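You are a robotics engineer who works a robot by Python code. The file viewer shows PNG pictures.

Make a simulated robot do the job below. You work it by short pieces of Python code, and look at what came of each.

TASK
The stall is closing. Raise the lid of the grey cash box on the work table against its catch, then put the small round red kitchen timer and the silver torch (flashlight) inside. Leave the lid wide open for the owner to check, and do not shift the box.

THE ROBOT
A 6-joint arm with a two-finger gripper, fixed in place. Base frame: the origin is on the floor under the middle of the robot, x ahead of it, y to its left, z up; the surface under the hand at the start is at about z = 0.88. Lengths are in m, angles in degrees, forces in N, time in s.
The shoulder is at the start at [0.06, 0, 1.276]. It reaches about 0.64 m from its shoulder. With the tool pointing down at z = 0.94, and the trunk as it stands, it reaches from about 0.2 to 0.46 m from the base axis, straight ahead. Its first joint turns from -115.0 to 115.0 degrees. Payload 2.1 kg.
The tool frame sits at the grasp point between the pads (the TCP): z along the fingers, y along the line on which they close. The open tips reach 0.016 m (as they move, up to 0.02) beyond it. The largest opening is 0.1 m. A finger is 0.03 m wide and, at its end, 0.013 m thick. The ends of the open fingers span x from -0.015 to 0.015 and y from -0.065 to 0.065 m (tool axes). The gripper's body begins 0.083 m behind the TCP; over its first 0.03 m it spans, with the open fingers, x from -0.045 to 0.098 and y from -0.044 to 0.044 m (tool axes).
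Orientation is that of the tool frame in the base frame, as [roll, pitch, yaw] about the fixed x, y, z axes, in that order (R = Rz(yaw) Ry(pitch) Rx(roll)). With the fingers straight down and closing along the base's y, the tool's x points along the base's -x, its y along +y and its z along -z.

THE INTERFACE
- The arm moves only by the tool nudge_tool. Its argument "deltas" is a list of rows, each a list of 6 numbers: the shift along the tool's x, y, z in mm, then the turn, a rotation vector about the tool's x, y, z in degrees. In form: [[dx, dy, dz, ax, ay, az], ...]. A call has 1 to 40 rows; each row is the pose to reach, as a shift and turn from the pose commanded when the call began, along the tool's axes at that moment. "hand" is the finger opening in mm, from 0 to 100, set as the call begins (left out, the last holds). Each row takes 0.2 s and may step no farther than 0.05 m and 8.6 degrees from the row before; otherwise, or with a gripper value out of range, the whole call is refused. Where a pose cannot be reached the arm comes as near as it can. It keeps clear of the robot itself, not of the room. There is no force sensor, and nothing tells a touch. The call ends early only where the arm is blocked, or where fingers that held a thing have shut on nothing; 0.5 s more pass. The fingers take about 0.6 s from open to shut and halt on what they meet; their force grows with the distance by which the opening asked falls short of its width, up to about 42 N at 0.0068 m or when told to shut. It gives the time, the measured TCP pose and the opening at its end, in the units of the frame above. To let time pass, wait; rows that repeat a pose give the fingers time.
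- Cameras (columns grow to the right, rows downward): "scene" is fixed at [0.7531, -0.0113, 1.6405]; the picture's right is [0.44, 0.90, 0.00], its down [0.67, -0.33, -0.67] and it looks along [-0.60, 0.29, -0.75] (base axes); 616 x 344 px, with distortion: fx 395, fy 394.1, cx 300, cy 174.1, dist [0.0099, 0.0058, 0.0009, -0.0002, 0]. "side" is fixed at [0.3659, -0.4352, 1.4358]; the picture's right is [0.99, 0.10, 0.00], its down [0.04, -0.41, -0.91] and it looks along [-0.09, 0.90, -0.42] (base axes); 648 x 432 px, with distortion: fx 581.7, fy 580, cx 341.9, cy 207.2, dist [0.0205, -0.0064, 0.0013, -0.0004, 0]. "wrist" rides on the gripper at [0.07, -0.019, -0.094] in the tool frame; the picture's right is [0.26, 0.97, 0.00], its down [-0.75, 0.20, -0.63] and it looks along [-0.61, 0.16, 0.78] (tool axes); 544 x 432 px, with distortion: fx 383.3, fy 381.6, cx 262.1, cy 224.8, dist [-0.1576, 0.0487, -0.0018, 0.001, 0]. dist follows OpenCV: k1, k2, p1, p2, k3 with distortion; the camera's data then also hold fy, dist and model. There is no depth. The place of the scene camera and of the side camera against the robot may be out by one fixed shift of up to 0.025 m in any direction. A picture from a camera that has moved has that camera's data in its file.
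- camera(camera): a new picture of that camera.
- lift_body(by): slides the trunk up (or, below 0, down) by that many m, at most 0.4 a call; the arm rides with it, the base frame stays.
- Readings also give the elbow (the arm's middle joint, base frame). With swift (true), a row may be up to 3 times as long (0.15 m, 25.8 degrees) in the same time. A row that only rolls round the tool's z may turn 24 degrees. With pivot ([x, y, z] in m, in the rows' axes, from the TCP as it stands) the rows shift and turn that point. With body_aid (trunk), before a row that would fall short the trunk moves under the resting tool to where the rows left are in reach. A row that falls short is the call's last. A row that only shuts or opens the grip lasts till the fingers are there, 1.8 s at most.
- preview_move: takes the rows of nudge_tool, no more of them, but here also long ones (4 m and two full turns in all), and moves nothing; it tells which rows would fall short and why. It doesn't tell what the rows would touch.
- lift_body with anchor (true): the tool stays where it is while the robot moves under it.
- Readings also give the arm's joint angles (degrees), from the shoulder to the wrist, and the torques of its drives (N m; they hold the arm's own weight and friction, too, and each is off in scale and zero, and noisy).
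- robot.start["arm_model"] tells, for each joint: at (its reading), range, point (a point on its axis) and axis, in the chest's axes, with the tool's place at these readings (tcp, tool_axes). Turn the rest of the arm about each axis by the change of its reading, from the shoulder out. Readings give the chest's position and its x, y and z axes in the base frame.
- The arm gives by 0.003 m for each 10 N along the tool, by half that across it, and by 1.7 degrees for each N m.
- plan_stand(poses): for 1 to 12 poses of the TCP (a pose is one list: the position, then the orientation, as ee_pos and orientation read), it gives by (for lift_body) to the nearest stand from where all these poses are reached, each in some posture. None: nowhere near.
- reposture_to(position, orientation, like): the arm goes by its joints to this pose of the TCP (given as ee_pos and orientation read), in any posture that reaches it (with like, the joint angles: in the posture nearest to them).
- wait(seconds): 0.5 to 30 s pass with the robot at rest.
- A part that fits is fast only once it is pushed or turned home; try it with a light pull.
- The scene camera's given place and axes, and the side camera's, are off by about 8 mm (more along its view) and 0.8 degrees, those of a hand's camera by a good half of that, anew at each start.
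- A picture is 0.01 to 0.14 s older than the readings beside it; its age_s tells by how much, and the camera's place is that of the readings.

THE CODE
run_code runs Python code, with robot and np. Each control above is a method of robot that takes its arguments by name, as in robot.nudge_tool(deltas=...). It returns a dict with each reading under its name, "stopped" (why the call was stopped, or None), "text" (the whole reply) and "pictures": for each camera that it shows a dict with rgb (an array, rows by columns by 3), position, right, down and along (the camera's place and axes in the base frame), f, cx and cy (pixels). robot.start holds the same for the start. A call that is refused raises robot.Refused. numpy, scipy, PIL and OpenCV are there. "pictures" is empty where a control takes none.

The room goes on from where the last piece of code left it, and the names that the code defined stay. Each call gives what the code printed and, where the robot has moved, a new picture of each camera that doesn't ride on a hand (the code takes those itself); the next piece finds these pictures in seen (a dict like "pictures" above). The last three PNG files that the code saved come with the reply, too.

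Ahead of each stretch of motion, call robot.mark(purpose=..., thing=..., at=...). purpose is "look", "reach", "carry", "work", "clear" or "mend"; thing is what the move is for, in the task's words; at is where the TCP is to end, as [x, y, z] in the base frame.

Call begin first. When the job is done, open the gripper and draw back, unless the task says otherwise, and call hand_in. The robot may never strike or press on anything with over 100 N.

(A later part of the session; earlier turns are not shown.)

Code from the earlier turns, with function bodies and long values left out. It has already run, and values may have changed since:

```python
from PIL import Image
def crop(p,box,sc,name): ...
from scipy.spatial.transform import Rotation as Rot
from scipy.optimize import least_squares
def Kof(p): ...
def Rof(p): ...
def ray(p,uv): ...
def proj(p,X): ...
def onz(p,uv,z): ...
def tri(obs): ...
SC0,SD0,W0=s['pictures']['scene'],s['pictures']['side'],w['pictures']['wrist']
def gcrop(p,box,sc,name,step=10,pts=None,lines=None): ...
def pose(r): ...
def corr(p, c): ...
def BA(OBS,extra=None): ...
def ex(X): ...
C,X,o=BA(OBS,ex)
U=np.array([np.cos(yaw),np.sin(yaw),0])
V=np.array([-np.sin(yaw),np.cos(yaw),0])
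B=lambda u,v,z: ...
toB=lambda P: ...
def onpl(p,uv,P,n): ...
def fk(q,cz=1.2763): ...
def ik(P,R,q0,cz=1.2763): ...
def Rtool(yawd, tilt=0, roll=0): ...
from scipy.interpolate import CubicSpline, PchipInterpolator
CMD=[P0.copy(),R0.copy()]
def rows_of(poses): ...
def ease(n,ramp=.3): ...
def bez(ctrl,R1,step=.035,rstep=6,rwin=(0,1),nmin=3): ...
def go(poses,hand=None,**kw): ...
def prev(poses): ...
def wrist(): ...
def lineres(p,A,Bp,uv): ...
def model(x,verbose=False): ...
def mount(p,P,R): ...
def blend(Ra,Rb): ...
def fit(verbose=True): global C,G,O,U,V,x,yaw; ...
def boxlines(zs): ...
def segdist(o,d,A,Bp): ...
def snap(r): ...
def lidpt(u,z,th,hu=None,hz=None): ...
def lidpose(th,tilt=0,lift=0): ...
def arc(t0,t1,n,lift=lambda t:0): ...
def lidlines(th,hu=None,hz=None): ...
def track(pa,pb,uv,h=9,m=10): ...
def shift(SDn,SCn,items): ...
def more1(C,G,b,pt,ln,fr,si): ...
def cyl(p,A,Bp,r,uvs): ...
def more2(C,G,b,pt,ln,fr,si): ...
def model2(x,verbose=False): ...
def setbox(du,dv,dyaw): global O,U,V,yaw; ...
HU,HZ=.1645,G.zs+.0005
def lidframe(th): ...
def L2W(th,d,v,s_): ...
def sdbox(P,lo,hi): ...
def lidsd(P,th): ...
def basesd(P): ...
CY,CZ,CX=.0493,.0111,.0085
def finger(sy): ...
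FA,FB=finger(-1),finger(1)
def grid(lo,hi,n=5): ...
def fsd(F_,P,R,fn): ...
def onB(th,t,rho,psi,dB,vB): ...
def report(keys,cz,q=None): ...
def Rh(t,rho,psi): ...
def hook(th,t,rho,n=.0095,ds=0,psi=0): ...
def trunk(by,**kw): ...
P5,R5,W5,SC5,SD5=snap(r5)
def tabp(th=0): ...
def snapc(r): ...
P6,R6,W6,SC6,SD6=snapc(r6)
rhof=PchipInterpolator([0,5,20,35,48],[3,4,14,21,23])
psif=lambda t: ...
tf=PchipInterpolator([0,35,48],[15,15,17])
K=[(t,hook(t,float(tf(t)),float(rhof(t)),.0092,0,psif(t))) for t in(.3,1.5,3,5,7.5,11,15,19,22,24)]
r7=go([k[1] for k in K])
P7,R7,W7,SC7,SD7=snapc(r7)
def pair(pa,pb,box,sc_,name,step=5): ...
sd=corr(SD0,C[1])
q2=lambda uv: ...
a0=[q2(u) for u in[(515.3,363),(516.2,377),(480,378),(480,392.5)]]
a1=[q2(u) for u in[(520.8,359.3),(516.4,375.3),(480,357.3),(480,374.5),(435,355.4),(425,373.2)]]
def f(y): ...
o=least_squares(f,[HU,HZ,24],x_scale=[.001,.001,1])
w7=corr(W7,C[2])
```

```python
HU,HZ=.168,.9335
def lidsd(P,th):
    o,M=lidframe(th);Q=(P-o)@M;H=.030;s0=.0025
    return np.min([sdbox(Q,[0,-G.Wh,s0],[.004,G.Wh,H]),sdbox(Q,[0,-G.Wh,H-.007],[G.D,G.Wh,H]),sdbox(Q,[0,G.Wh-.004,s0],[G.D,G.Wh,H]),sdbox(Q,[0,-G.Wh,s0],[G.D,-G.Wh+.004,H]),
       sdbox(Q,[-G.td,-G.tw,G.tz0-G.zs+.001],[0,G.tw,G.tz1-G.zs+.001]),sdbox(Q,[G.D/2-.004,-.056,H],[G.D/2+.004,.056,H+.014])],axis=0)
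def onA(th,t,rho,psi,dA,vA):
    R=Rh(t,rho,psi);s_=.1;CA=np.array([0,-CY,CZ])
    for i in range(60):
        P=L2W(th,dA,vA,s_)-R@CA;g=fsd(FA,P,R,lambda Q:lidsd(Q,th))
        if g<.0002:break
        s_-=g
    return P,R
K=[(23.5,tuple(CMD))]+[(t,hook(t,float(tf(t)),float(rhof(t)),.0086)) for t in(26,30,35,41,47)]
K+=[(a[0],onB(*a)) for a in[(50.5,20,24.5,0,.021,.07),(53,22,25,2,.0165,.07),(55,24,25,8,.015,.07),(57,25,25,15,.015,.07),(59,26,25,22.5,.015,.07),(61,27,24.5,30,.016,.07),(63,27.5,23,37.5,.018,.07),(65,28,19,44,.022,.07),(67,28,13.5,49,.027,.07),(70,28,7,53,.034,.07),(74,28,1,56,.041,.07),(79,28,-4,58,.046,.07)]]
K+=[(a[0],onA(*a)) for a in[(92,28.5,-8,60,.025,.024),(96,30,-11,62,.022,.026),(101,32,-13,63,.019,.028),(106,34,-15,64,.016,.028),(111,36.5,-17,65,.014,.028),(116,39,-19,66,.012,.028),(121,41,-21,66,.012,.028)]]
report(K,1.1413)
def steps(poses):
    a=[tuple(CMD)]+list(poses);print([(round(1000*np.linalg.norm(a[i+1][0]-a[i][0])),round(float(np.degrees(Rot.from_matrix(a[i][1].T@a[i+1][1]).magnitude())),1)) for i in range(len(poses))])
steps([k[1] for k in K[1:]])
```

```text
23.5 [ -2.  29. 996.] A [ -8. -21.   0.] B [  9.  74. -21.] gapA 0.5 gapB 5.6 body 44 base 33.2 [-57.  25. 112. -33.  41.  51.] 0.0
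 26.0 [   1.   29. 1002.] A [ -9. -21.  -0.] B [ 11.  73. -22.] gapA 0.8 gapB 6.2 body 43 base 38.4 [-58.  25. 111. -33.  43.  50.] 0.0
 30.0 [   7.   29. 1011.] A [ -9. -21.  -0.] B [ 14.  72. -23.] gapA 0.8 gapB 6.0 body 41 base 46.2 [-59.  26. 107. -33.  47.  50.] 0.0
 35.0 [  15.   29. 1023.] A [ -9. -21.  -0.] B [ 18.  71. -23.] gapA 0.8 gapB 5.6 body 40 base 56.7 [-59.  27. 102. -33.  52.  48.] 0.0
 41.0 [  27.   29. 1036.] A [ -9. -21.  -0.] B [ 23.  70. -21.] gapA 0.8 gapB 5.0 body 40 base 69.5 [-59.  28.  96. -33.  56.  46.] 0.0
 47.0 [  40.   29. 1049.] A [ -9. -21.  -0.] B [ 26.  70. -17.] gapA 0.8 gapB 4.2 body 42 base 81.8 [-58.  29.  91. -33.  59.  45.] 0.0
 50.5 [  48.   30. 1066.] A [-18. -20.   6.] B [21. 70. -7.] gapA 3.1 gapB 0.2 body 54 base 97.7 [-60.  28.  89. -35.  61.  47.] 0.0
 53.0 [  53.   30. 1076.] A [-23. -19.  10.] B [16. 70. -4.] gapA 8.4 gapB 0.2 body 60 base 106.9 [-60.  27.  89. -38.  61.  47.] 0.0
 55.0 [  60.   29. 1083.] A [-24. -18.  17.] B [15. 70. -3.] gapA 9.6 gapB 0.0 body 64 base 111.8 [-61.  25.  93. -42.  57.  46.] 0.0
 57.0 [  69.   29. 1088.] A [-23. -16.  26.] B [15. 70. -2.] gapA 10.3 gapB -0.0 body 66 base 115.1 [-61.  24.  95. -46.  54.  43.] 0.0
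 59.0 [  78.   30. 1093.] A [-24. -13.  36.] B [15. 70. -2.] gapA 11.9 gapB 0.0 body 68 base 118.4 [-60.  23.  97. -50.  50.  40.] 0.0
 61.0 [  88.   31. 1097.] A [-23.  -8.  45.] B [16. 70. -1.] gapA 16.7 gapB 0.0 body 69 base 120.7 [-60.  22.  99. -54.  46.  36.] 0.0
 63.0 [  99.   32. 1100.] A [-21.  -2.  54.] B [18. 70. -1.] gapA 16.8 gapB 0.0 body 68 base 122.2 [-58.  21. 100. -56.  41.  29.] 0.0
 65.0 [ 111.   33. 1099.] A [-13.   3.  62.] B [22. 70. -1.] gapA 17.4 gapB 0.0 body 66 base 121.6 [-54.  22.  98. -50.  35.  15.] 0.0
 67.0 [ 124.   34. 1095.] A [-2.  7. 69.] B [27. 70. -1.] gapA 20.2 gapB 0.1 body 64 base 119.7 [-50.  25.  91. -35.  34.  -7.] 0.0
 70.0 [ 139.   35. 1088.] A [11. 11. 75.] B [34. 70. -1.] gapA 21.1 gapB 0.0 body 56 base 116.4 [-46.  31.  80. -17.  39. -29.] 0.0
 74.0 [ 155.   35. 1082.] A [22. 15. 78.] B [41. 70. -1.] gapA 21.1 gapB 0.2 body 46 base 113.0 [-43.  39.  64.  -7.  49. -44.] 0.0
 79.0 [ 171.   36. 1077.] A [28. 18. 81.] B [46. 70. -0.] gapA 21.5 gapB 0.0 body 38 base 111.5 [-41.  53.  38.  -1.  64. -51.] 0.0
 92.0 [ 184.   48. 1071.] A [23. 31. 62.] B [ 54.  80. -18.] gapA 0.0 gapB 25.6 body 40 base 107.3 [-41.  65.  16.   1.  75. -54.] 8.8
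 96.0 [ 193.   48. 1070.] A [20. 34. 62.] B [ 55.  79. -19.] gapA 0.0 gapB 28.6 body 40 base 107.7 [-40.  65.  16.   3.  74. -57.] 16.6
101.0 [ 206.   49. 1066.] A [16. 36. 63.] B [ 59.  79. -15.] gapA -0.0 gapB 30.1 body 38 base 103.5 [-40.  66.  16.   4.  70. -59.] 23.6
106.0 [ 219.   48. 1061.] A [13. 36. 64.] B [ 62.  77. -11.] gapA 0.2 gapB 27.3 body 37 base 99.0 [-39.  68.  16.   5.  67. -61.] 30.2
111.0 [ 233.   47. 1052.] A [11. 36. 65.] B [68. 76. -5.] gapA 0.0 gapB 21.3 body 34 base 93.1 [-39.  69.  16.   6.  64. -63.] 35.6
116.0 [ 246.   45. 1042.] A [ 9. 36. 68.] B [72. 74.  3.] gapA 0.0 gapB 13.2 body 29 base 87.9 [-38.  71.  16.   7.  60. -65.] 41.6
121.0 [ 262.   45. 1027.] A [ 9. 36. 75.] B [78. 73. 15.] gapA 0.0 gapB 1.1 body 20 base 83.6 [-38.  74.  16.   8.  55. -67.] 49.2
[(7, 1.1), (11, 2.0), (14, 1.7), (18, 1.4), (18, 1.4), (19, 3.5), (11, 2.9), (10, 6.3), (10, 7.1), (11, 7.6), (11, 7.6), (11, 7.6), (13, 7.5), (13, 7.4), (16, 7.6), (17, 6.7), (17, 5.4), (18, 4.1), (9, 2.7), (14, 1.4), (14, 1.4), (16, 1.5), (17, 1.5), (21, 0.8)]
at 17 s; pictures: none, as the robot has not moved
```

```python
from scipy.optimize import brentq
def wd(P,R,cz=1.1413): return np.linalg.norm(P-R[:,2]*.22-[.06,0,cz])
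for psi,rho in[(55,0),(55,-12),(65,0),(65,-10),(78,0),(90,0)]:
    print(psi,rho);KK=[]
    for th,dA in[(92,18),(100,13),(106,10),(112,8),(118,6)]:
        t=brentq(lambda t:wd(*onA(th,t,rho,psi,dA/1000,.025))-.413,15,70,xtol=.1);print(round(t),end=' ')
        KK.append((th,onA(th,t,rho,psi,dA/1000,.025)))
    print();report(KK,1.1413)
```

```text
55 0
31 39 54 62 Traceback (most recent call last):
  File "code28", line 7, in <module>
    t=brentq(lambda t:wd(*onA(th,t,rho,psi,dA/1000,.025))-.413,15,70,xtol=.1);print(round(t),end=' ')
ValueError: f(a) and f(b) must have different signs
at 17 s; pictures: none, as the robot has not moved
```

```python
def onA(th,t,rho,psi,ell,vA):
    R=Rh(t,rho,psi);al=np.radians(10);e=np.array([0,np.sin(al),-np.cos(al)]);ref=np.array([0,-CY,CZ])+ell*e
    n=np.cross(V,R@e);n/=np.linalg.norm(n);n*=np.sign(n@U);k=.03
    for i in range(60):
        P=L2W(th,0,vA,.03)+k*n-R@ref;g=fsd(FA,P,R,lambda Q:lidsd(Q,th))
        if g<.0002:break
        k-=g
    return P,R
for psi,rho in[(45,-10),(55,0),(55,-12),(70,0),(70,-10),(90,0)]:
    print(psi,rho);KK=[]
    for th,l in[(92,22),(100,18),(106,15),(112,12),(118,9)]:
        try: t=brentq(lambda t:wd(*onA(th,t,rho,psi,l/1000,.025))-.413,15,70,xtol=.1)
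        except ValueError: continue
        print(round(t),end=' ');KK.append((th,onA(th,t,rho,psi,l/1000,.025)))
    print();report(KK,1.1413)
```

```text
45 -10
37 42 46 50 54 
 92.0 [ 185.   58. 1086.] A [ 6. 31. 58.] B [ 36. 100.  -6.] gapA 0.0 gapB 14.2 body 49 base 121.9 [-41.  51.  42.   4.  56. -41.] 0.0
100.0 [ 207.   58. 1081.] A [-3. 31. 55.] B [ 41. 100.  -0.] gapA 0.0 gapB 12.4 body 50 base 115.6 [-41.  53.  43.   4.  49. -42.] 0.0
106.0 [ 222.   58. 1076.] A [-9. 31. 52.] B [ 44. 100.   4.] gapA -0.0 gapB 12.2 body 52 base 111.7 [-41.  55.  42.   4.  43. -43.] 0.0
112.0 [ 238.   58. 1070.] A [-16.  31.  48.] B [ 44. 100.  10.] gapA 0.1 gapB 6.2 body 53 base 110.9 [-41.  57.  42.   4.  37. -43.] 0.0
118.0 [ 253.   58. 1063.] A [-22.  31.  42.] B [ 43. 100.  16.] gapA 0.0 gapB 0.5 body 55 base 112.3 [-41.  60.  42.   4.  30. -44.] 0.0
55 0
29 35 38 43 47 
 92.0 [ 182.   51. 1080.] A [ 7. 30. 57.] B [ 49.  86. -12.] gapA 0.1 gapB 25.0 body 52 base 111.0 [-44.  51.  42.  -6.  58. -43.] 0.0
100.0 [ 204.   51. 1075.] A [-1. 30. 54.] B [55. 87. -3.] gapA 0.1 gapB 19.6 body 53 base 103.7 [-44.  54.  42.  -8.  50. -42.] 0.0
106.0 [ 220.   52. 1069.] A [-7. 30. 51.] B [59. 87.  4.] gapA 0.0 gapB 12.3 body 55 base 99.3 [-44.  56.  42.  -9.  44. -40.] 0.0
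112.0 [ 237.   52. 1063.] A [-14.  31.  48.] B [59. 87. 13.] gapA 0.1 gapB 3.2 body 56 base 99.3 [-44.  58.  42. -11.  38. -39.] 0.0
118.0 [ 252.   52. 1056.] A [-21.  31.  42.] B [57. 88. 22.] gapA 0.1 gapB -5.1 body 58 base 101.9 [-44.  61.  42. -15.  31. -36.] 0.0
55 -12
38 43 47 51 55 
 92.0 [ 180.   52. 1083.] A [ 7. 32. 56.] B [ 42.  88. -17.] gapA 0.1 gapB 26.1 body 49 base 117.0 [-40.  51.  42.   4.  58. -52.] 0.0
100.0 [ 202.   52. 1078.] A [-2. 32. 54.] B [ 49.  88. -10.] gapA 0.1 gapB 26.1 body 50 base 109.1 [-40.  53.  43.   4.  51. -53.] 0.0
106.0 [ 218.   52. 1072.] A [-7. 32. 51.] B [54. 88. -3.] gapA 0.1 gapB 19.8 body 51 base 103.5 [-40.  55.  42.   4.  45. -53.] 0.0
112.0 [ 234.   52. 1066.] A [-14.  32.  47.] B [56. 88.  5.] gapA 0.1 gapB 11.9 body 53 base 101.2 [-40.  57.  43.   4.  39. -54.] 0.0
118.0 [ 249.   52. 1059.] A [-20.  32.  42.] B [56. 87. 12.] gapA 0.0 gapB 4.1 body 55 base 101.8 [-40.  60.  43.   4.  32. -55.] 0.0
70 0
27 32 36 40 44 
 92.0 [ 175.   41. 1077.] A [10. 32. 53.] B [ 55.  65. -28.] gapA 0.1 gapB 38.6 body 53 base 108.3 [-43.  51.  42.  -5.  60. -60.] 0.0
100.0 [ 197.   41. 1072.] A [ 2. 32. 52.] B [ 64.  66. -17.] gapA 0.1 gapB 33.2 body 54 base 99.4 [-43.  53.  42.  -6.  53. -59.] 0.0
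106.0 [ 213.   41. 1066.] A [-3. 32. 49.] B [70. 66. -8.] gapA 0.0 gapB 24.2 body 55 base 92.4 [-43.  55.  42.  -7.  47. -58.] 0.0
112.0 [ 230.   41. 1059.] A [-10.  32.  46.] B [72. 66.  3.] gapA 0.1 gapB 13.3 body 57 base 89.5 [-42.  58.  42.  -9.  40. -57.] 0.0
118.0 [ 246.   41. 1052.] A [-17.  32.  42.] B [72. 66. 14.] gapA 0.1 gapB 2.5 body 59 base 90.3 [-42.  60.  42. -11.  34. -55.] 0.0
70 -10
36 41 45 49 53 
 92.0 [ 175.   41. 1078.] A [10. 33. 53.] B [ 52.  66. -29.] gapA 0.0 gapB 38.7 body 52 base 110.2 [-41.  51.  42.   0.  60. -64.] 0.0
100.0 [ 197.   41. 1073.] A [ 1. 33. 52.] B [ 62.  66. -19.] gapA -0.0 gapB 35.2 body 52 base 101.3 [-41.  53.  43.  -0.  53. -64.] 0.0
106.0 [ 213.   41. 1067.] A [-4. 33. 49.] B [ 68.  66. -10.] gapA -0.0 gapB 26.8 body 53 base 94.1 [-41.  55.  42.  -1.  47. -64.] 0.0
112.0 [ 229.   41. 1060.] A [-10.  33.  46.] B [71. 66.  0.] gapA 0.1 gapB 16.5 body 55 base 90.3 [-41.  57.  42.  -1.  41. -64.] 0.0
118.0 [ 245.   41. 1052.] A [-16.  33.  42.] B [71. 66. 11.] gapA 0.0 gapB 5.9 body 57 base 90.4 [-41.  60.  42.  -2.  34. -64.] 0.0
90 0
25 30 34 38 42 
 92.0 [ 169.   25. 1076.] A [14. 34. 48.] B [ 58.  34. -40.] gapA 0.0 gapB 49.5 body 53 base 107.9 [-40.  51.  42.  -3.  62. -83.] 0.0
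100.0 [ 192.   25. 1070.] A [ 7. 34. 48.] B [ 70.  34. -28.] gapA 0.0 gapB 44.1 body 54 base 98.5 [-40.  53.  42.  -4.  55. -82.] 0.0
106.0 [ 208.   25. 1063.] A [ 2. 33. 46.] B [ 77.  33. -18.] gapA 0.0 gapB 34.0 body 56 base 90.2 [-40.  55.  42.  -5.  49. -82.] 0.0
112.0 [ 224.   25. 1056.] A [-3. 33. 44.] B [82. 33. -6.] gapA 0.1 gapB 22.1 body 57 base 84.9 [-40.  57.  42.  -6.  43. -81.] 0.0
118.0 [ 241.   25. 1048.] A [-10.  34.  41.] B [83. 34.  7.] gapA 0.0 gapB 9.4 body 59 base 84.2 [-40.  60.  42.  -7.  36. -80.] 0.0
at 17 s; pictures: none, as the robot has not moved
```

```python
K=[(t,hook(t,float(tf(t)),float(rhof(t)),.0086)) for t in(26,30,35,41,47)]
K+=[(a[0],onB(*a)) for a in[(50.5,20,24.5,.5,.021,.07),(53.5,22,25,4,.017,.07),(56,23.5,24.5,11,.016,.07),(58.5,24.5,24,18.5,.016,.07),(61,25,23.5,26,.017,.07),(63,25,22.5,33.8,.018,.07),(65,25,19.5,41,.021,.07),(67,25,15,47.5,.026,.069),(69.5,25,10,53.5,.032,.068),(73,25,5.5,59,.039,.067),(77.5,26,2,63.5,.045,.066),(82,28.5,.5,67,.049,.066)]]
K+=[(98,onA(98,31.5,0,69,.020,.024))]
report(K,1.1413);path=[k[1] for k in K];steps(path);prev(path)
def rest(P,R):
    ths=np.arange(20,125,.5);ok=[t for t in ths if min(fsd(FA,P,R,lambda Q:lidsd(Q,t)),fsd(FB,P,R,lambda Q:lidsd(Q,t)))>-.0002]
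    br=[ok[0]]+[v for i in range(len(ok)-1) if ok[i+1]-ok[i]>.6 for v in(ok[i],ok[i+1])]+[ok[-1]];return [float(v) for v in br]
for i in(4,5,6,7,9,11,13,14,15,16,17): print(K[i][0],rest(*K[i][1]))
```

```text
26.0 [   1.   29. 1002.] A [ -9. -21.  -0.] B [ 11.  73. -22.] gapA 0.8 gapB 6.2 body 43 base 38.4 [-58.  25. 111. -33.  43.  50.] 0.0
 30.0 [   7.   29. 1011.] A [ -9. -21.  -0.] B [ 14.  72. -23.] gapA 0.8 gapB 6.0 body 41 base 46.2 [-59.  26. 107. -33.  47.  50.] 0.0
 35.0 [  15.   29. 1023.] A [ -9. -21.  -0.] B [ 18.  71. -23.] gapA 0.8 gapB 5.6 body 40 base 56.7 [-59.  27. 102. -33.  52.  48.] 0.0
 41.0 [  27.   29. 1036.] A [ -9. -21.  -0.] B [ 23.  70. -21.] gapA 0.8 gapB 5.0 body 40 base 69.5 [-59.  28.  96. -33.  56.  46.] 0.0
 47.0 [  40.   29. 1049.] A [ -9. -21.  -0.] B [ 26.  70. -17.] gapA 0.8 gapB 4.2 body 42 base 81.8 [-58.  29.  91. -33.  59.  45.] 0.0
 50.5 [  48.   30. 1066.] A [-17. -20.   7.] B [21. 70. -7.] gapA 2.8 gapB 0.2 body 53 base 97.7 [-60.  28.  89. -36.  61.  47.] 0.0
 53.5 [  56.   30. 1077.] A [-22. -19.  12.] B [17. 70. -4.] gapA 7.3 gapB 0.0 body 60 base 107.4 [-60.  27.  90. -39.  60.  46.] 0.0
 56.0 [  65.   29. 1084.] A [-21. -18.  21.] B [16. 70. -3.] gapA 7.9 gapB -0.0 body 63 base 112.7 [-60.  25.  92. -42.  56.  42.] 0.0
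 58.5 [  76.   29. 1090.] A [-20. -15.  31.] B [16. 70. -2.] gapA 7.9 gapB 0.0 body 66 base 116.8 [-59.  24.  94. -45.  52.  38.] 0.0
 61.0 [  87.   30. 1095.] A [-19. -11.  41.] B [17. 70. -2.] gapA 11.0 gapB 0.0 body 67 base 119.9 [-59.  23.  95. -48.  48.  32.] 0.0
 63.0 [  98.   31. 1098.] A [-18.  -6.  50.] B [18. 70. -2.] gapA 13.0 gapB 0.0 body 68 base 122.2 [-57.  23.  95. -48.  44.  24.] 0.0
 65.0 [ 110.   32. 1098.] A [-12.  -0.  60.] B [21. 70. -1.] gapA 14.0 gapB 0.1 body 67 base 122.5 [-54.  24.  93. -43.  40.  11.] 0.0
 67.0 [ 123.   33. 1095.] A [-2.  5. 68.] B [26. 69. -1.] gapA 18.9 gapB -0.0 body 64 base 120.7 [-50.  26.  88. -32.  38.  -8.] 0.0
 69.5 [ 137.   33. 1091.] A [ 9. 10. 75.] B [32. 68. -2.] gapA 22.5 gapB 0.0 body 58 base 118.1 [-47.  31.  79. -20.  41. -28.] 0.0
 73.0 [ 152.   35. 1085.] A [18. 16. 80.] B [39. 67. -2.] gapA 25.1 gapB 0.2 body 49 base 114.9 [-44.  38.  66. -11.  48. -43.] 0.0
 77.5 [ 169.   37. 1082.] A [21. 22. 85.] B [45. 66.  0.] gapA 27.6 gapB 0.0 body 43 base 112.8 [-43.  46.  50.  -6.  56. -52.] 0.0
 82.0 [ 185.   39. 1082.] A [16. 27. 90.] B [49. 66.  5.] gapA 30.0 gapB 0.0 body 39 base 111.6 [-43.  53.  39.  -5.  60. -57.] 0.0
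 98.0 [ 193.   40. 1073.] A [ 4. 31. 54.] B [ 63.  66. -17.] gapA 0.1 gapB 33.9 body 52 base 100.7 [-43.  52.  44.  -6.  53. -58.] 0.0
[(7, 1.1), (11, 2.0), (14, 1.7), (18, 1.4), (18, 1.4), (19, 3.6), (13, 4.1), (12, 7.2), (12, 7.6), (12, 7.5), (11, 7.9), (12, 7.8), (14, 7.9), (15, 7.8), (16, 7.1), (17, 5.2), (16, 3.7), (13, 3.2)]
18 every row is in reach
47 [20.0, 21.0, 47.0, 124.5]
50.5 [20.0, 28.0, 50.5, 124.5]
53.5 [20.0, 32.5, 53.5, 124.5]
56 [20.0, 35.5, 56.0, 124.5]
61 [20.0, 40.5, 61.0, 124.5]
65 [20.0, 45.0, 65.0, 124.5]
69.5 [20.0, 49.0, 69.5, 79.0, 94.5, 124.5]
73 [20.0, 51.5, 73.0, 83.5, 103.0, 124.5]
77.5 [20.0, 56.5, 77.5, 89.5, 109.5, 124.5]
82 [20.0, 63.0, 82.0, 97.0, 113.0, 124.5]
98 [20.0, 57.5, 62.5, 65.0, 83.0, 98.0, 117.5, 124.5]
at 17 s; pictures: scene, side
```

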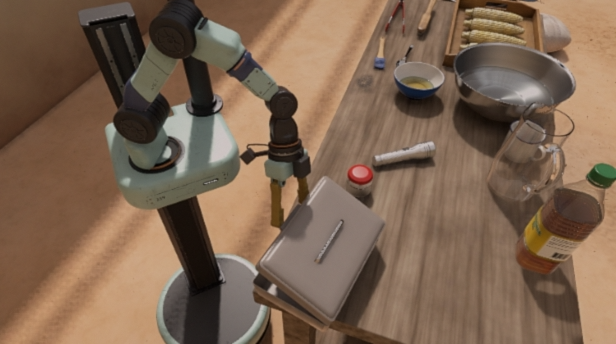

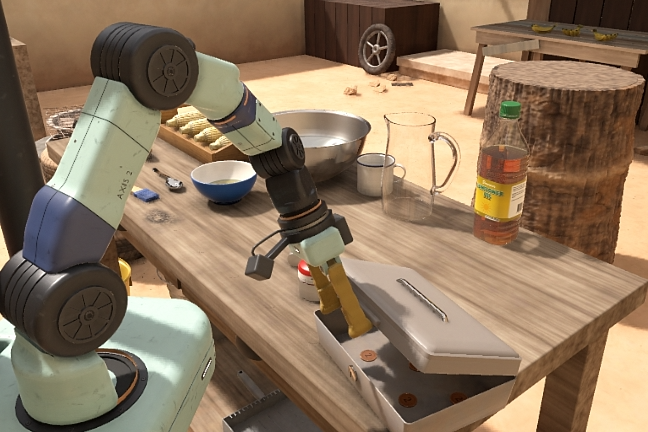

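```python
r8=go(path)
P8,R8,W8,SC8,SD8=snapc(r8)
gcrop(corr(W8,C[2]),(0,0,544,432),2.4,'a.png',step=20,lines=lidlines(98))
gcrop(corr(SD8,C[1]),(290,150,600,432),4.2,'b.png',lines=boxlines([G.zs])+lidlines(98))
gcrop(corr(SC8,C[0]),(240,130,460,344),5,'c.png',lines=boxlines([G.zs])+lidlines(98))
```

```text
t: 20.8
ee_pos: [0.445, 0.3318, 1.0716]
orientation: [-150.2, 10.8, -73.9]
gripper_width: 0.0825
joint angles: [-42.5, 51.5, 0.0, 45.2, -5.4, 52.1, -58.5]
joint torques: [-0.13, -7.79, 0.4, -3.08, 0.02, -0.38, 0.01]
elbow: [0.2021, 0.1283, 1.2539]
joints allow a turn about the tool's z of: [230.0, -110.0]
trunk travel left (down, up): [-0.776, 0.214]
chest position: [-0.0003, 0.0002, 1.1399]
chest axes: [[1.0, 0.0, -0.0001], [0.0, 1.0, -0.0005], [0.0001, 0.0005, 1.0]]
stopped None | meas-cmd mm (box axes) [ 0.301   1.2846 -1.0476] deg [-0.0288 -0.1501 -0.2464] box [0.1935 0.0417 1.0716]
Traceback (most recent call last):
  File "code31", line 4, in <module>
    gcrop(corr(W8,C[2]),(0,0,544,432),2.4,'a.png',step=20,lines=lidlines(98))
    ~~~~~^^^^^^^^^^^^^^^^^^^^^^^^^^^^^^^^^^^^^^^^^^^^^^^^^^^^^^^^^^^^^^^^^^^^
  File "code2", line 35, in gcrop
    for i in range(11): cv2.line(im,T(*q[i]),T(*q[i+1]),(0,255,0),1)
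                        ~~~~~~~~^^^^^^^^^^^^^^^^^^^^^^^^^^^^^^^^^^^^
cv2.error: OpenCV(4.12.0) :-1: error: (-5:Bad argument) in function 'line'
> Overload resolution failed:
>  - Can't parse 'pt2'. Sequence item with index 0 has a wrong type
>  - Can't parse 'pt2'. Sequence item with index 0 has a wrong type
at 21 s; pictures: scene, side
```

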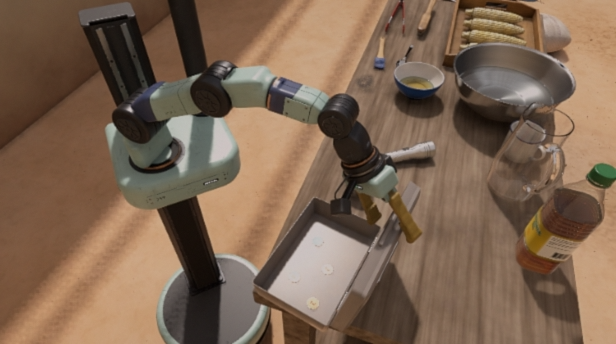

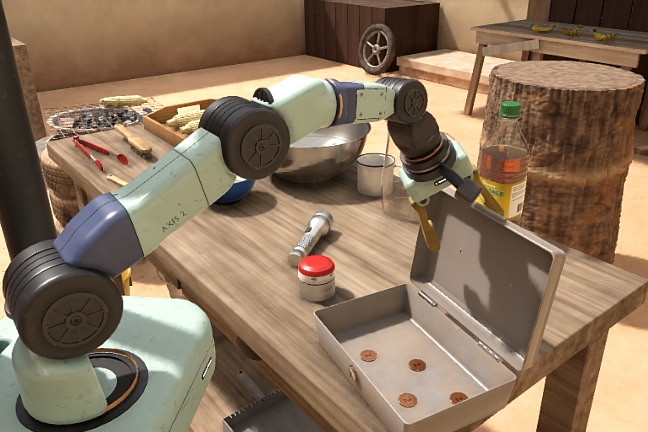

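```python
gcrop(W8,(0,0,544,432),2.4,'a.png',step=20)
gcrop(corr(SD8,C[1]),(290,150,600,432),4.2,'b.png',lines=boxlines([G.zs])+lidlines(98))
gcrop(corr(SC8,C[0]),(240,130,460,344),5,'c.png',lines=boxlines([G.zs])+lidlines(98))
```

```text
at 21 s; pictures: a.png, b.png, c.png
```

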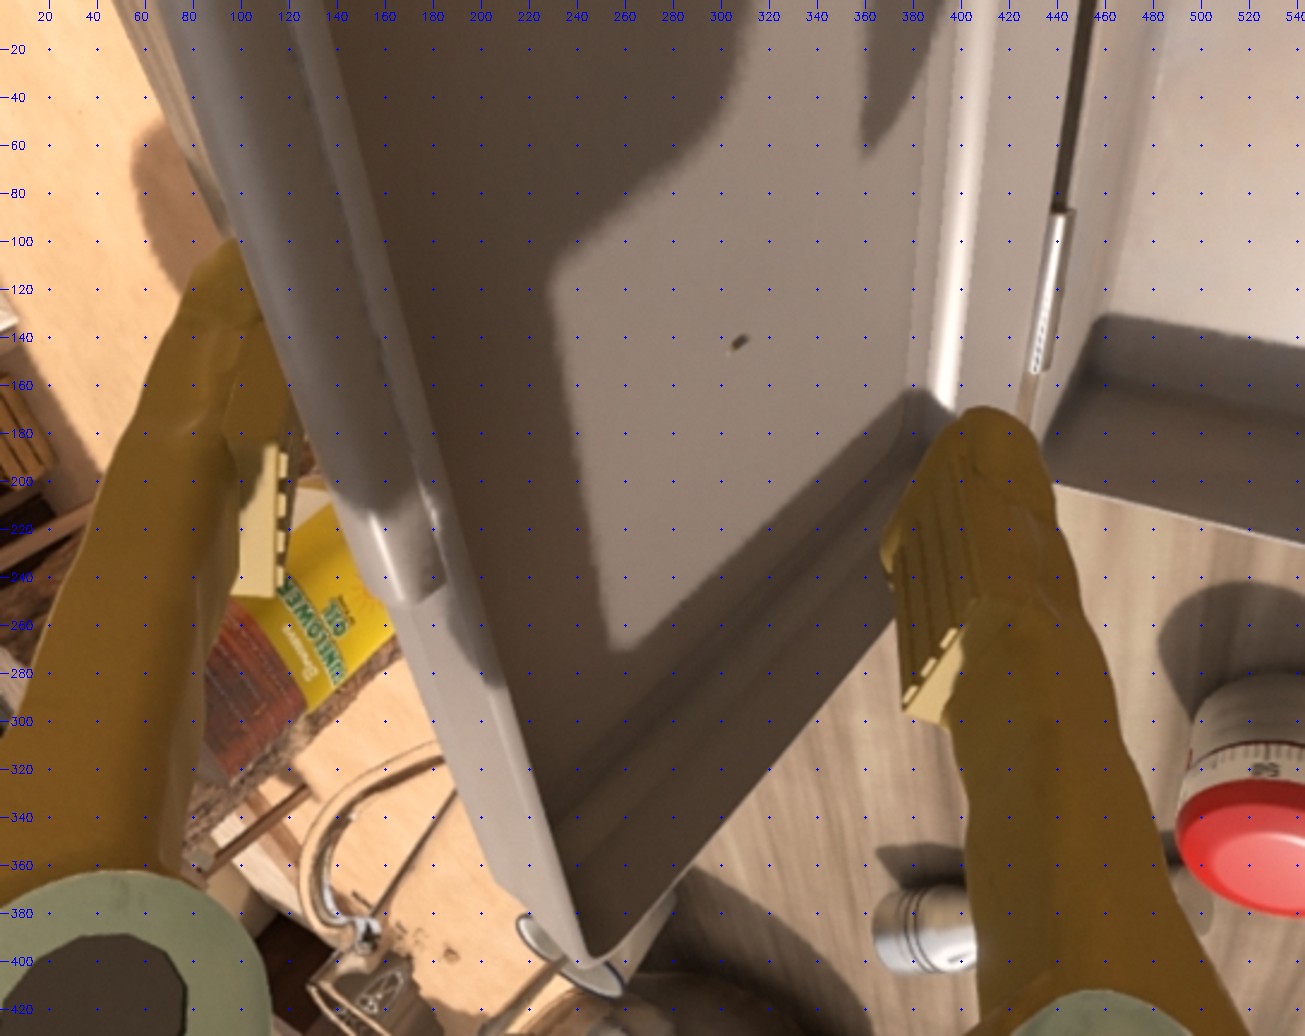

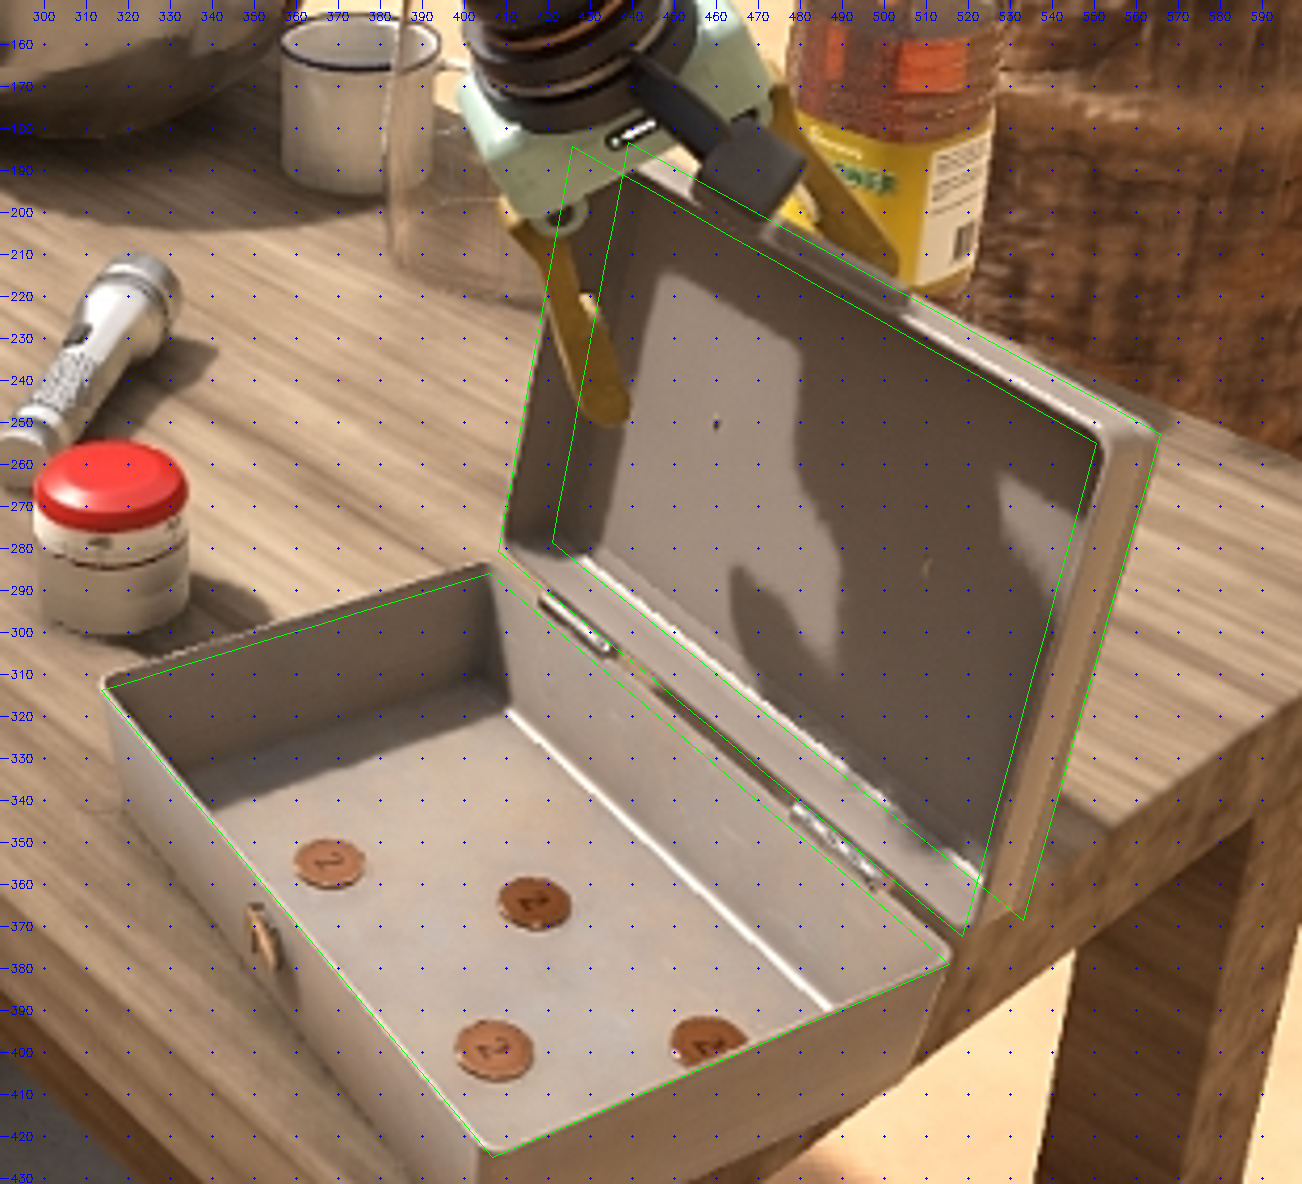

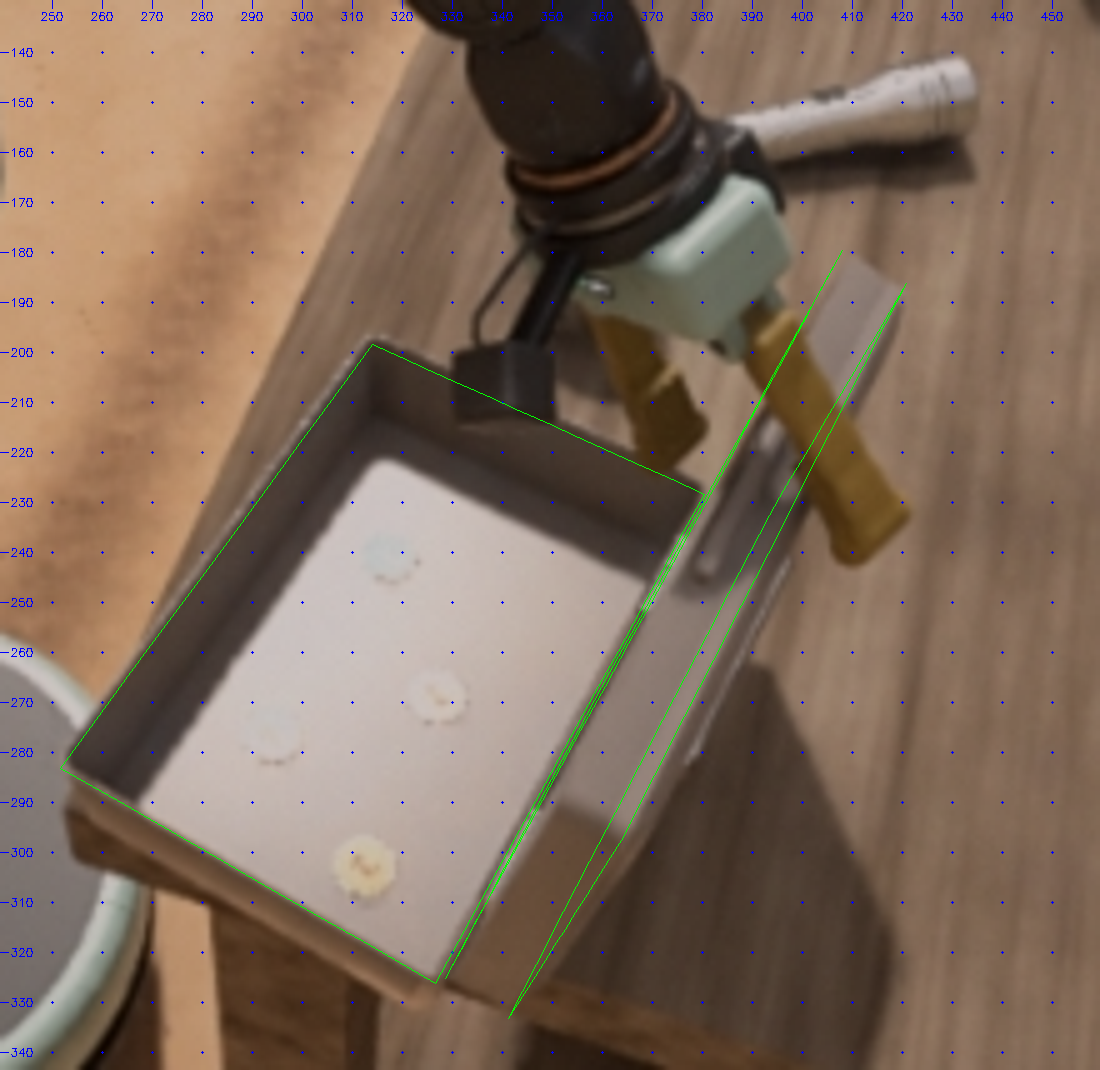

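```python
def rest(P,R):
    ths=np.arange(70,135,.5);ok=[t for t in ths if min(fsd(FA,P,R,lambda Q:lidsd(Q,t)),fsd(FB,P,R,lambda Q:lidsd(Q,t)))>-.0002]
    br=[ok[0]]+[v for i in range(len(ok)-1) if ok[i+1]-ok[i]>.6 for v in(ok[i],ok[i+1])]+[ok[-1]];return [float(v) for v in br]
for a in[(101,33.5,-.5,70,.018,.024),(104.5,36.5,-1,71,.016,.024),(108,39,-2,72,.013,.024),(111,41.5,-3,73,.011,.024),(113,43,-3,73,.010,.024)]:
    p=onA(*a);report([(a[0],p)],1.1413);print(rest(*p))
```

```text
101.0 [ 201.   40. 1070.] A [ 1. 31. 52.] B [ 65.  65. -15.] gapA 0.1 gapB 31.1 body 53 base 97.5 [-42.  53.  44.  -6.  51. -59.] 0.0
[84.5, 101.0, 119.0, 134.5]
104.5 [ 210.   39. 1067.] A [-2. 31. 50.] B [ 69.  63. -10.] gapA 0.2 gapB 26.2 body 54 base 93.2 [-42.  54.  45.  -6.  46. -60.] 0.0
[89.5, 105.0, 121.5, 134.5]
108.0 [ 217.   39. 1064.] A [-5. 32. 47.] B [72. 62. -7.] gapA 0.1 gapB 23.2 body 56 base 90.5 [-42.  55.  44.  -6.  44. -61.] 0.0
[94.5, 108.0, 123.0, 134.5]
111.0 [ 225.   38. 1061.] A [-8. 32. 45.] B [73. 61. -3.] gapA 0.0 gapB 19.4 body 58 base 89.1 [-42.  56.  43.  -6.  42. -63.] 0.0
[70.0, 72.0, 99.5, 111.0, 125.0, 134.5]
113.0 [ 230.   38. 1058.] A [-10.  32.  44.] B [73. 61.  1.] gapA 0.0 gapB 15.5 body 59 base 88.5 [-42.  57.  44.  -6.  39. -62.] 0.0
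[70.0, 74.0, 103.5, 113.0, 126.5, 134.5]
at 21 s; pictures: none, as the robot has not moved
```

```python
path=[onA(*a) for a in[(100.5,33.3,-.4,70,.018,.024),(104.5,36.5,-1,71,.016,.024),(108,39,-2,72,.013,.024),(110,40.7,-2.7,72.7,.0115,.024)]]
robot.mark(purpose='work',thing='lid of the grey cash box',at=list(map(float,path[-1][0])))
r9=go(path)
P9,R9,W9,SC9,SD9=snapc(r9)
gcrop(W9,(0,0,544,432),2.4,'a.png',step=20)
gcrop(corr(SD9,C[1]),(290,150,620,432),4.2,'b.png',lines=boxlines([G.zs])+lidlines(110))
gcrop(corr(SC9,C[0]),(240,130,460,344),5,'c.png',lines=boxlines([G.zs])+lidlines(110))
```

```text
t: 22.1
ee_pos: [0.4714, 0.3454, 1.0626]
orientation: [-143.5, 11.2, -69.2]
gripper_width: 0.0825
joint angles: [-41.6, 55.9, 0.0, 43.3, -5.5, 43.0, -62.8]
joint torques: [-1.19, -8.39, 0.55, -3.54, -0.07, -0.84, -0.02]
elbow: [0.2069, 0.1306, 1.2386]
joints allow a turn about the tool's z of: [230.0, -110.0]
trunk travel left (down, up): [-0.776, 0.214]
chest position: [-0.0004, -0.0001, 1.1399]
chest axes: [[1.0, 0.0, -0.0001], [0.0, 1.0, -0.0003], [0.0001, 0.0003, 1.0]]
stopped None | meas-cmd mm (box axes) [0.8371 0.2017 0.6988] deg [-0.224  -0.1064 -0.1122] box [0.223  0.0383 1.0626]
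at 22 s; pictures: scene, side, a.png, b.png, c.png
```

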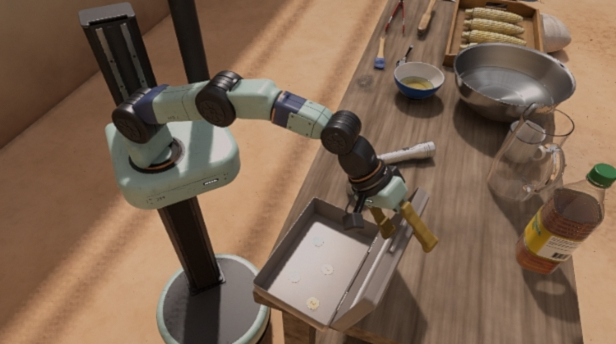

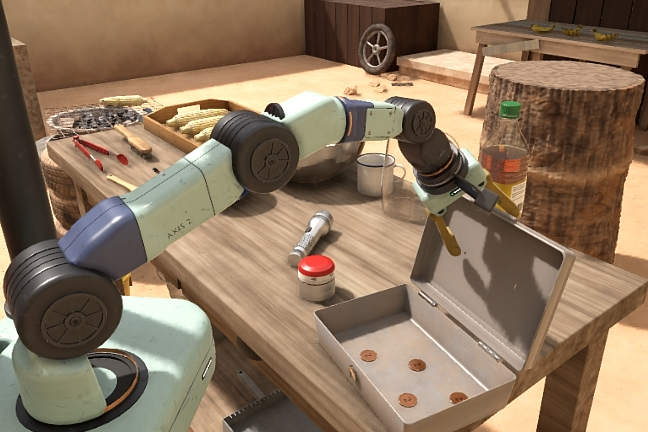

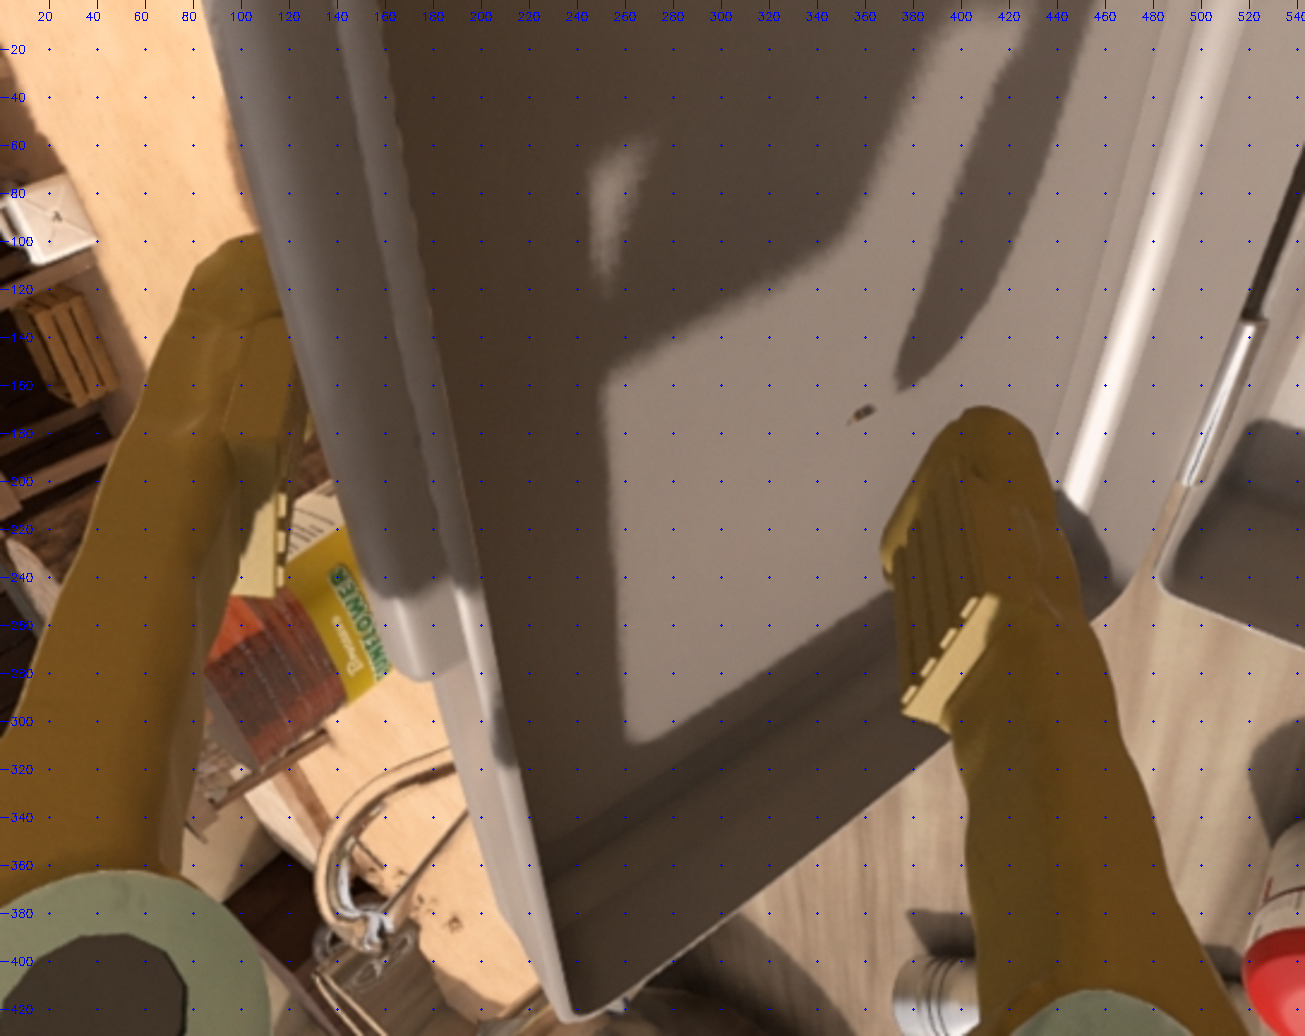

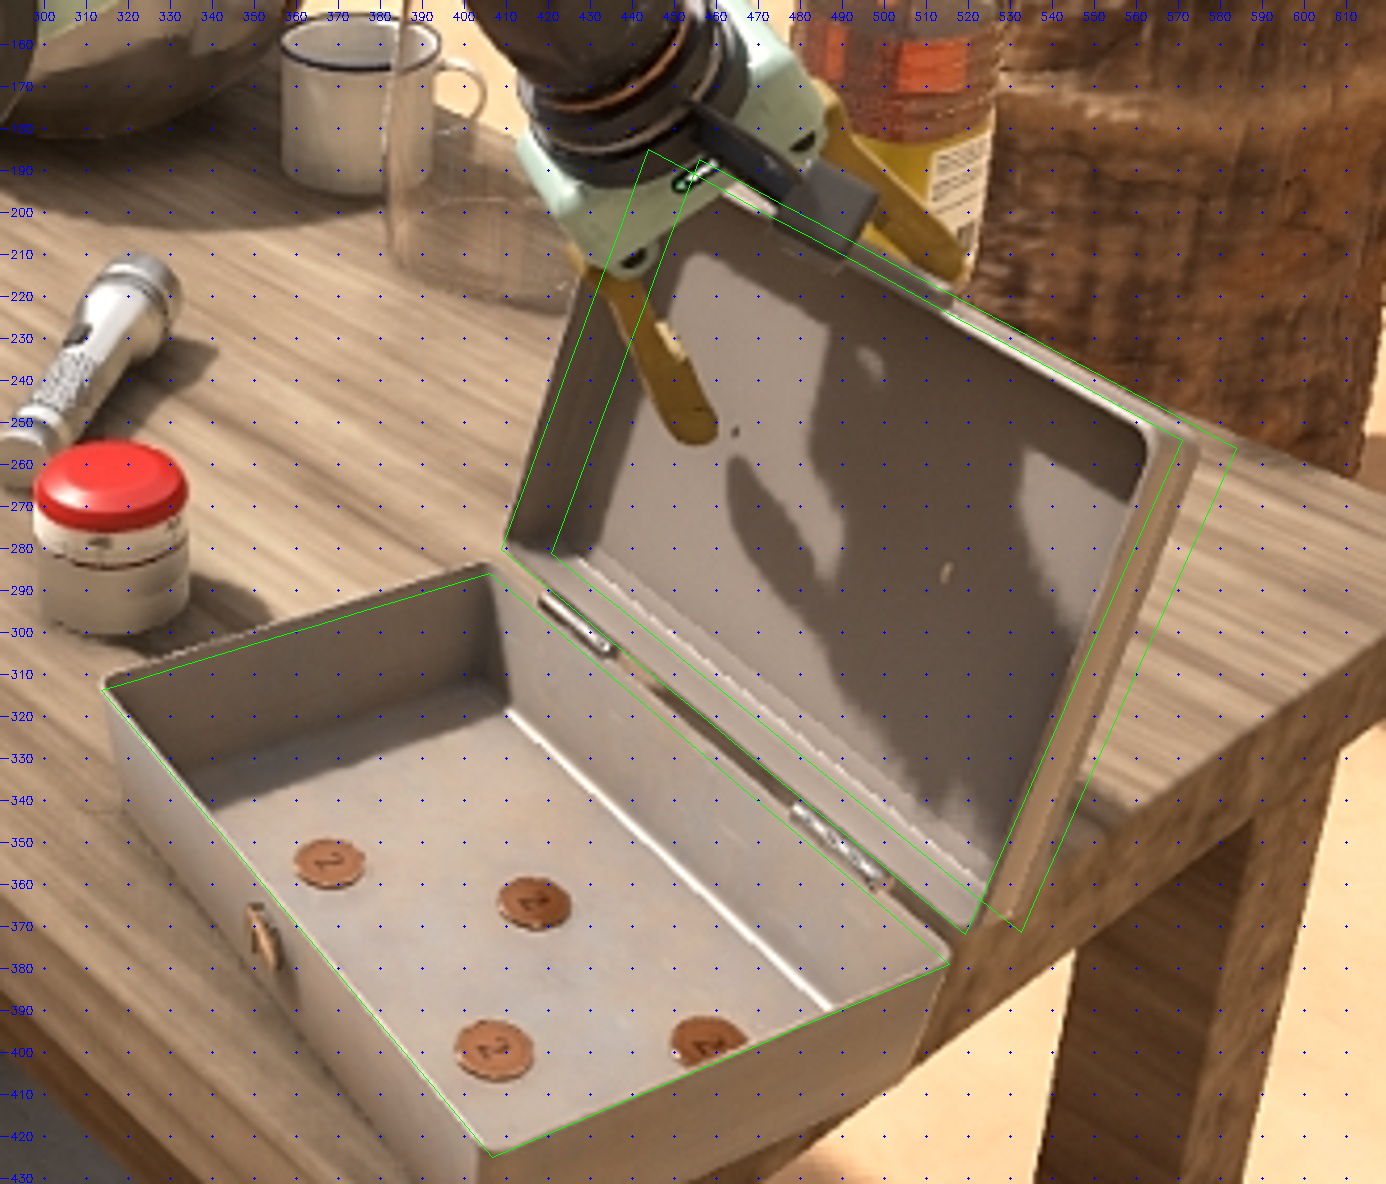

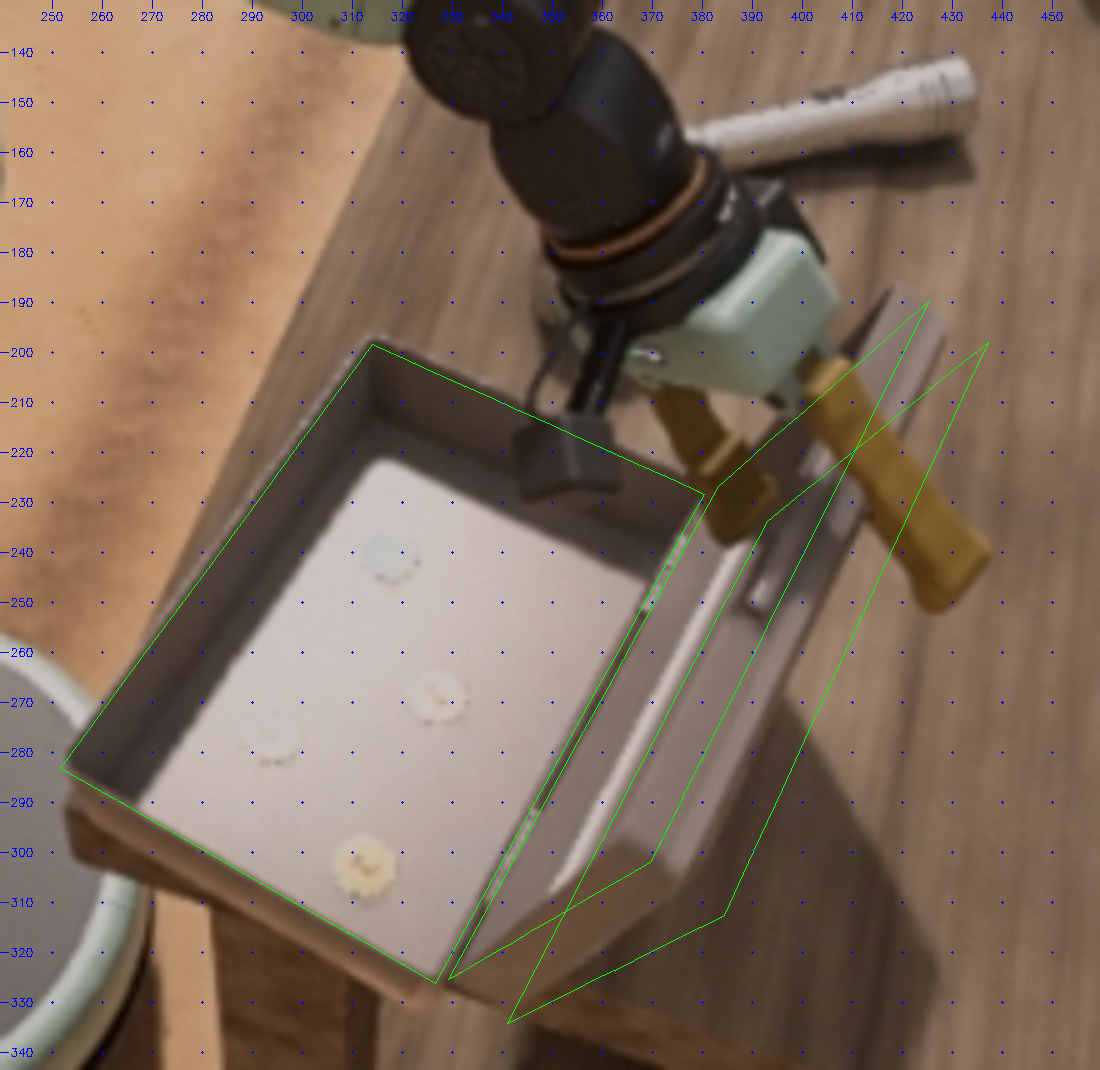

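```python
sd=corr(SD9,C[1]);sc=corr(SC9,C[0])
for th in(103,104,105):
    print(th,proj(sd,L2W(th,0,-G.Wh,.002)),proj(sc,L2W(th,0,G.Wh,.002)));report([(th,(P9,R9))],1.1413)
w7,w8=corr(W7,C[2]),corr(W8,C[2])
for a,b_,c in[((367.8,355),(317.3,241),(339,140.5)),((417,364.5),(327.3,268.7),(247,169)),((407.3,399.5),(294.3,276.8),(183.5,84.5))]:
    Xc,e=tri([(sd,a),(sc,b_),(w7,c)]);print('coin',toB(Xc),e)
print('floor back edge',toB(onz(sd,(450,355.5),.894)),'left',toB(onz(sd,(410,318),.894)))
def circ(c,r,z,n=24): return [[c[0]+r*np.cos(a),c[1]+r*np.sin(a),z] for a in np.linspace(0,2*np.pi,n,endpoint=False)]
T=(G.tx,G.ty);tp=circ(T,G.tr,G.zt)+circ(T,G.tr,.92)+circ(T,G.tr,.935)
gcrop(w8,(470,260,544,400),7,'a.png',pts=tp)
gcrop(sd,(280,245,350,310),13,'b.png',pts=tp)
gcrop(corr(W5,C[2]),(460,260,544,410),6,'c.png',pts=tp)
print(G.zt,T,G.tr,toB(np.r_[T,0]))
```

```text
103 [[560.2643 253.965 ]] [[416.0104 183.8526]]
103.0 [ 222.   38. 1062.] A [-1. 32. 67.] B [72. 61.  8.] gapA 7.3 gapB 9.0 body 40 base 90.0 [-42.  56.  43.  -6.  43. -63.] 0.0
104 [[561.9606 253.9073]] [[417.4679 184.7057]]
104.0 [ 222.   38. 1062.] A [-2. 32. 64.] B [72. 61.  6.] gapA 6.4 gapB 10.7 body 42 base 90.0 [-42.  56.  43.  -6.  43. -63.] 0.0
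105 [[563.6355 253.8894]] [[418.9149 185.5759]]
105.0 [ 222.   38. 1062.] A [-3. 32. 61.] B [72. 61.  4.] gapA 5.4 gapB 12.3 body 45 base 90.0 [-42.  56.  43.  -6.  43. -63.] 0.0
coin [0.0502 0.0501 0.8875] [array([-0.5, -0.1]), array([-0.1,  0.3]), array([-0.1,  0.8])]
coin [0.1011 0.0008 0.8866] [array([-0.7, -0. ]), array([-0.2,  0.5]), array([0.1, 1.3])]
coin [ 0.0513 -0.0495  0.886 ] [array([-0.6, -0.2]), array([0. , 0.3]), array([-0.3,  0.3])]
floor back edge [ 0.1487 -0.0128  0.894 ] left [0.1497 0.089  0.894 ]
0.8903777126682242 (np.float64(0.2240723880221623), np.float64(0.4212844223268432)) 0.029457891847875634 [0.0601 0.2393 0.    ]
at 22 s; pictures: a.png, b.png, c.png
```

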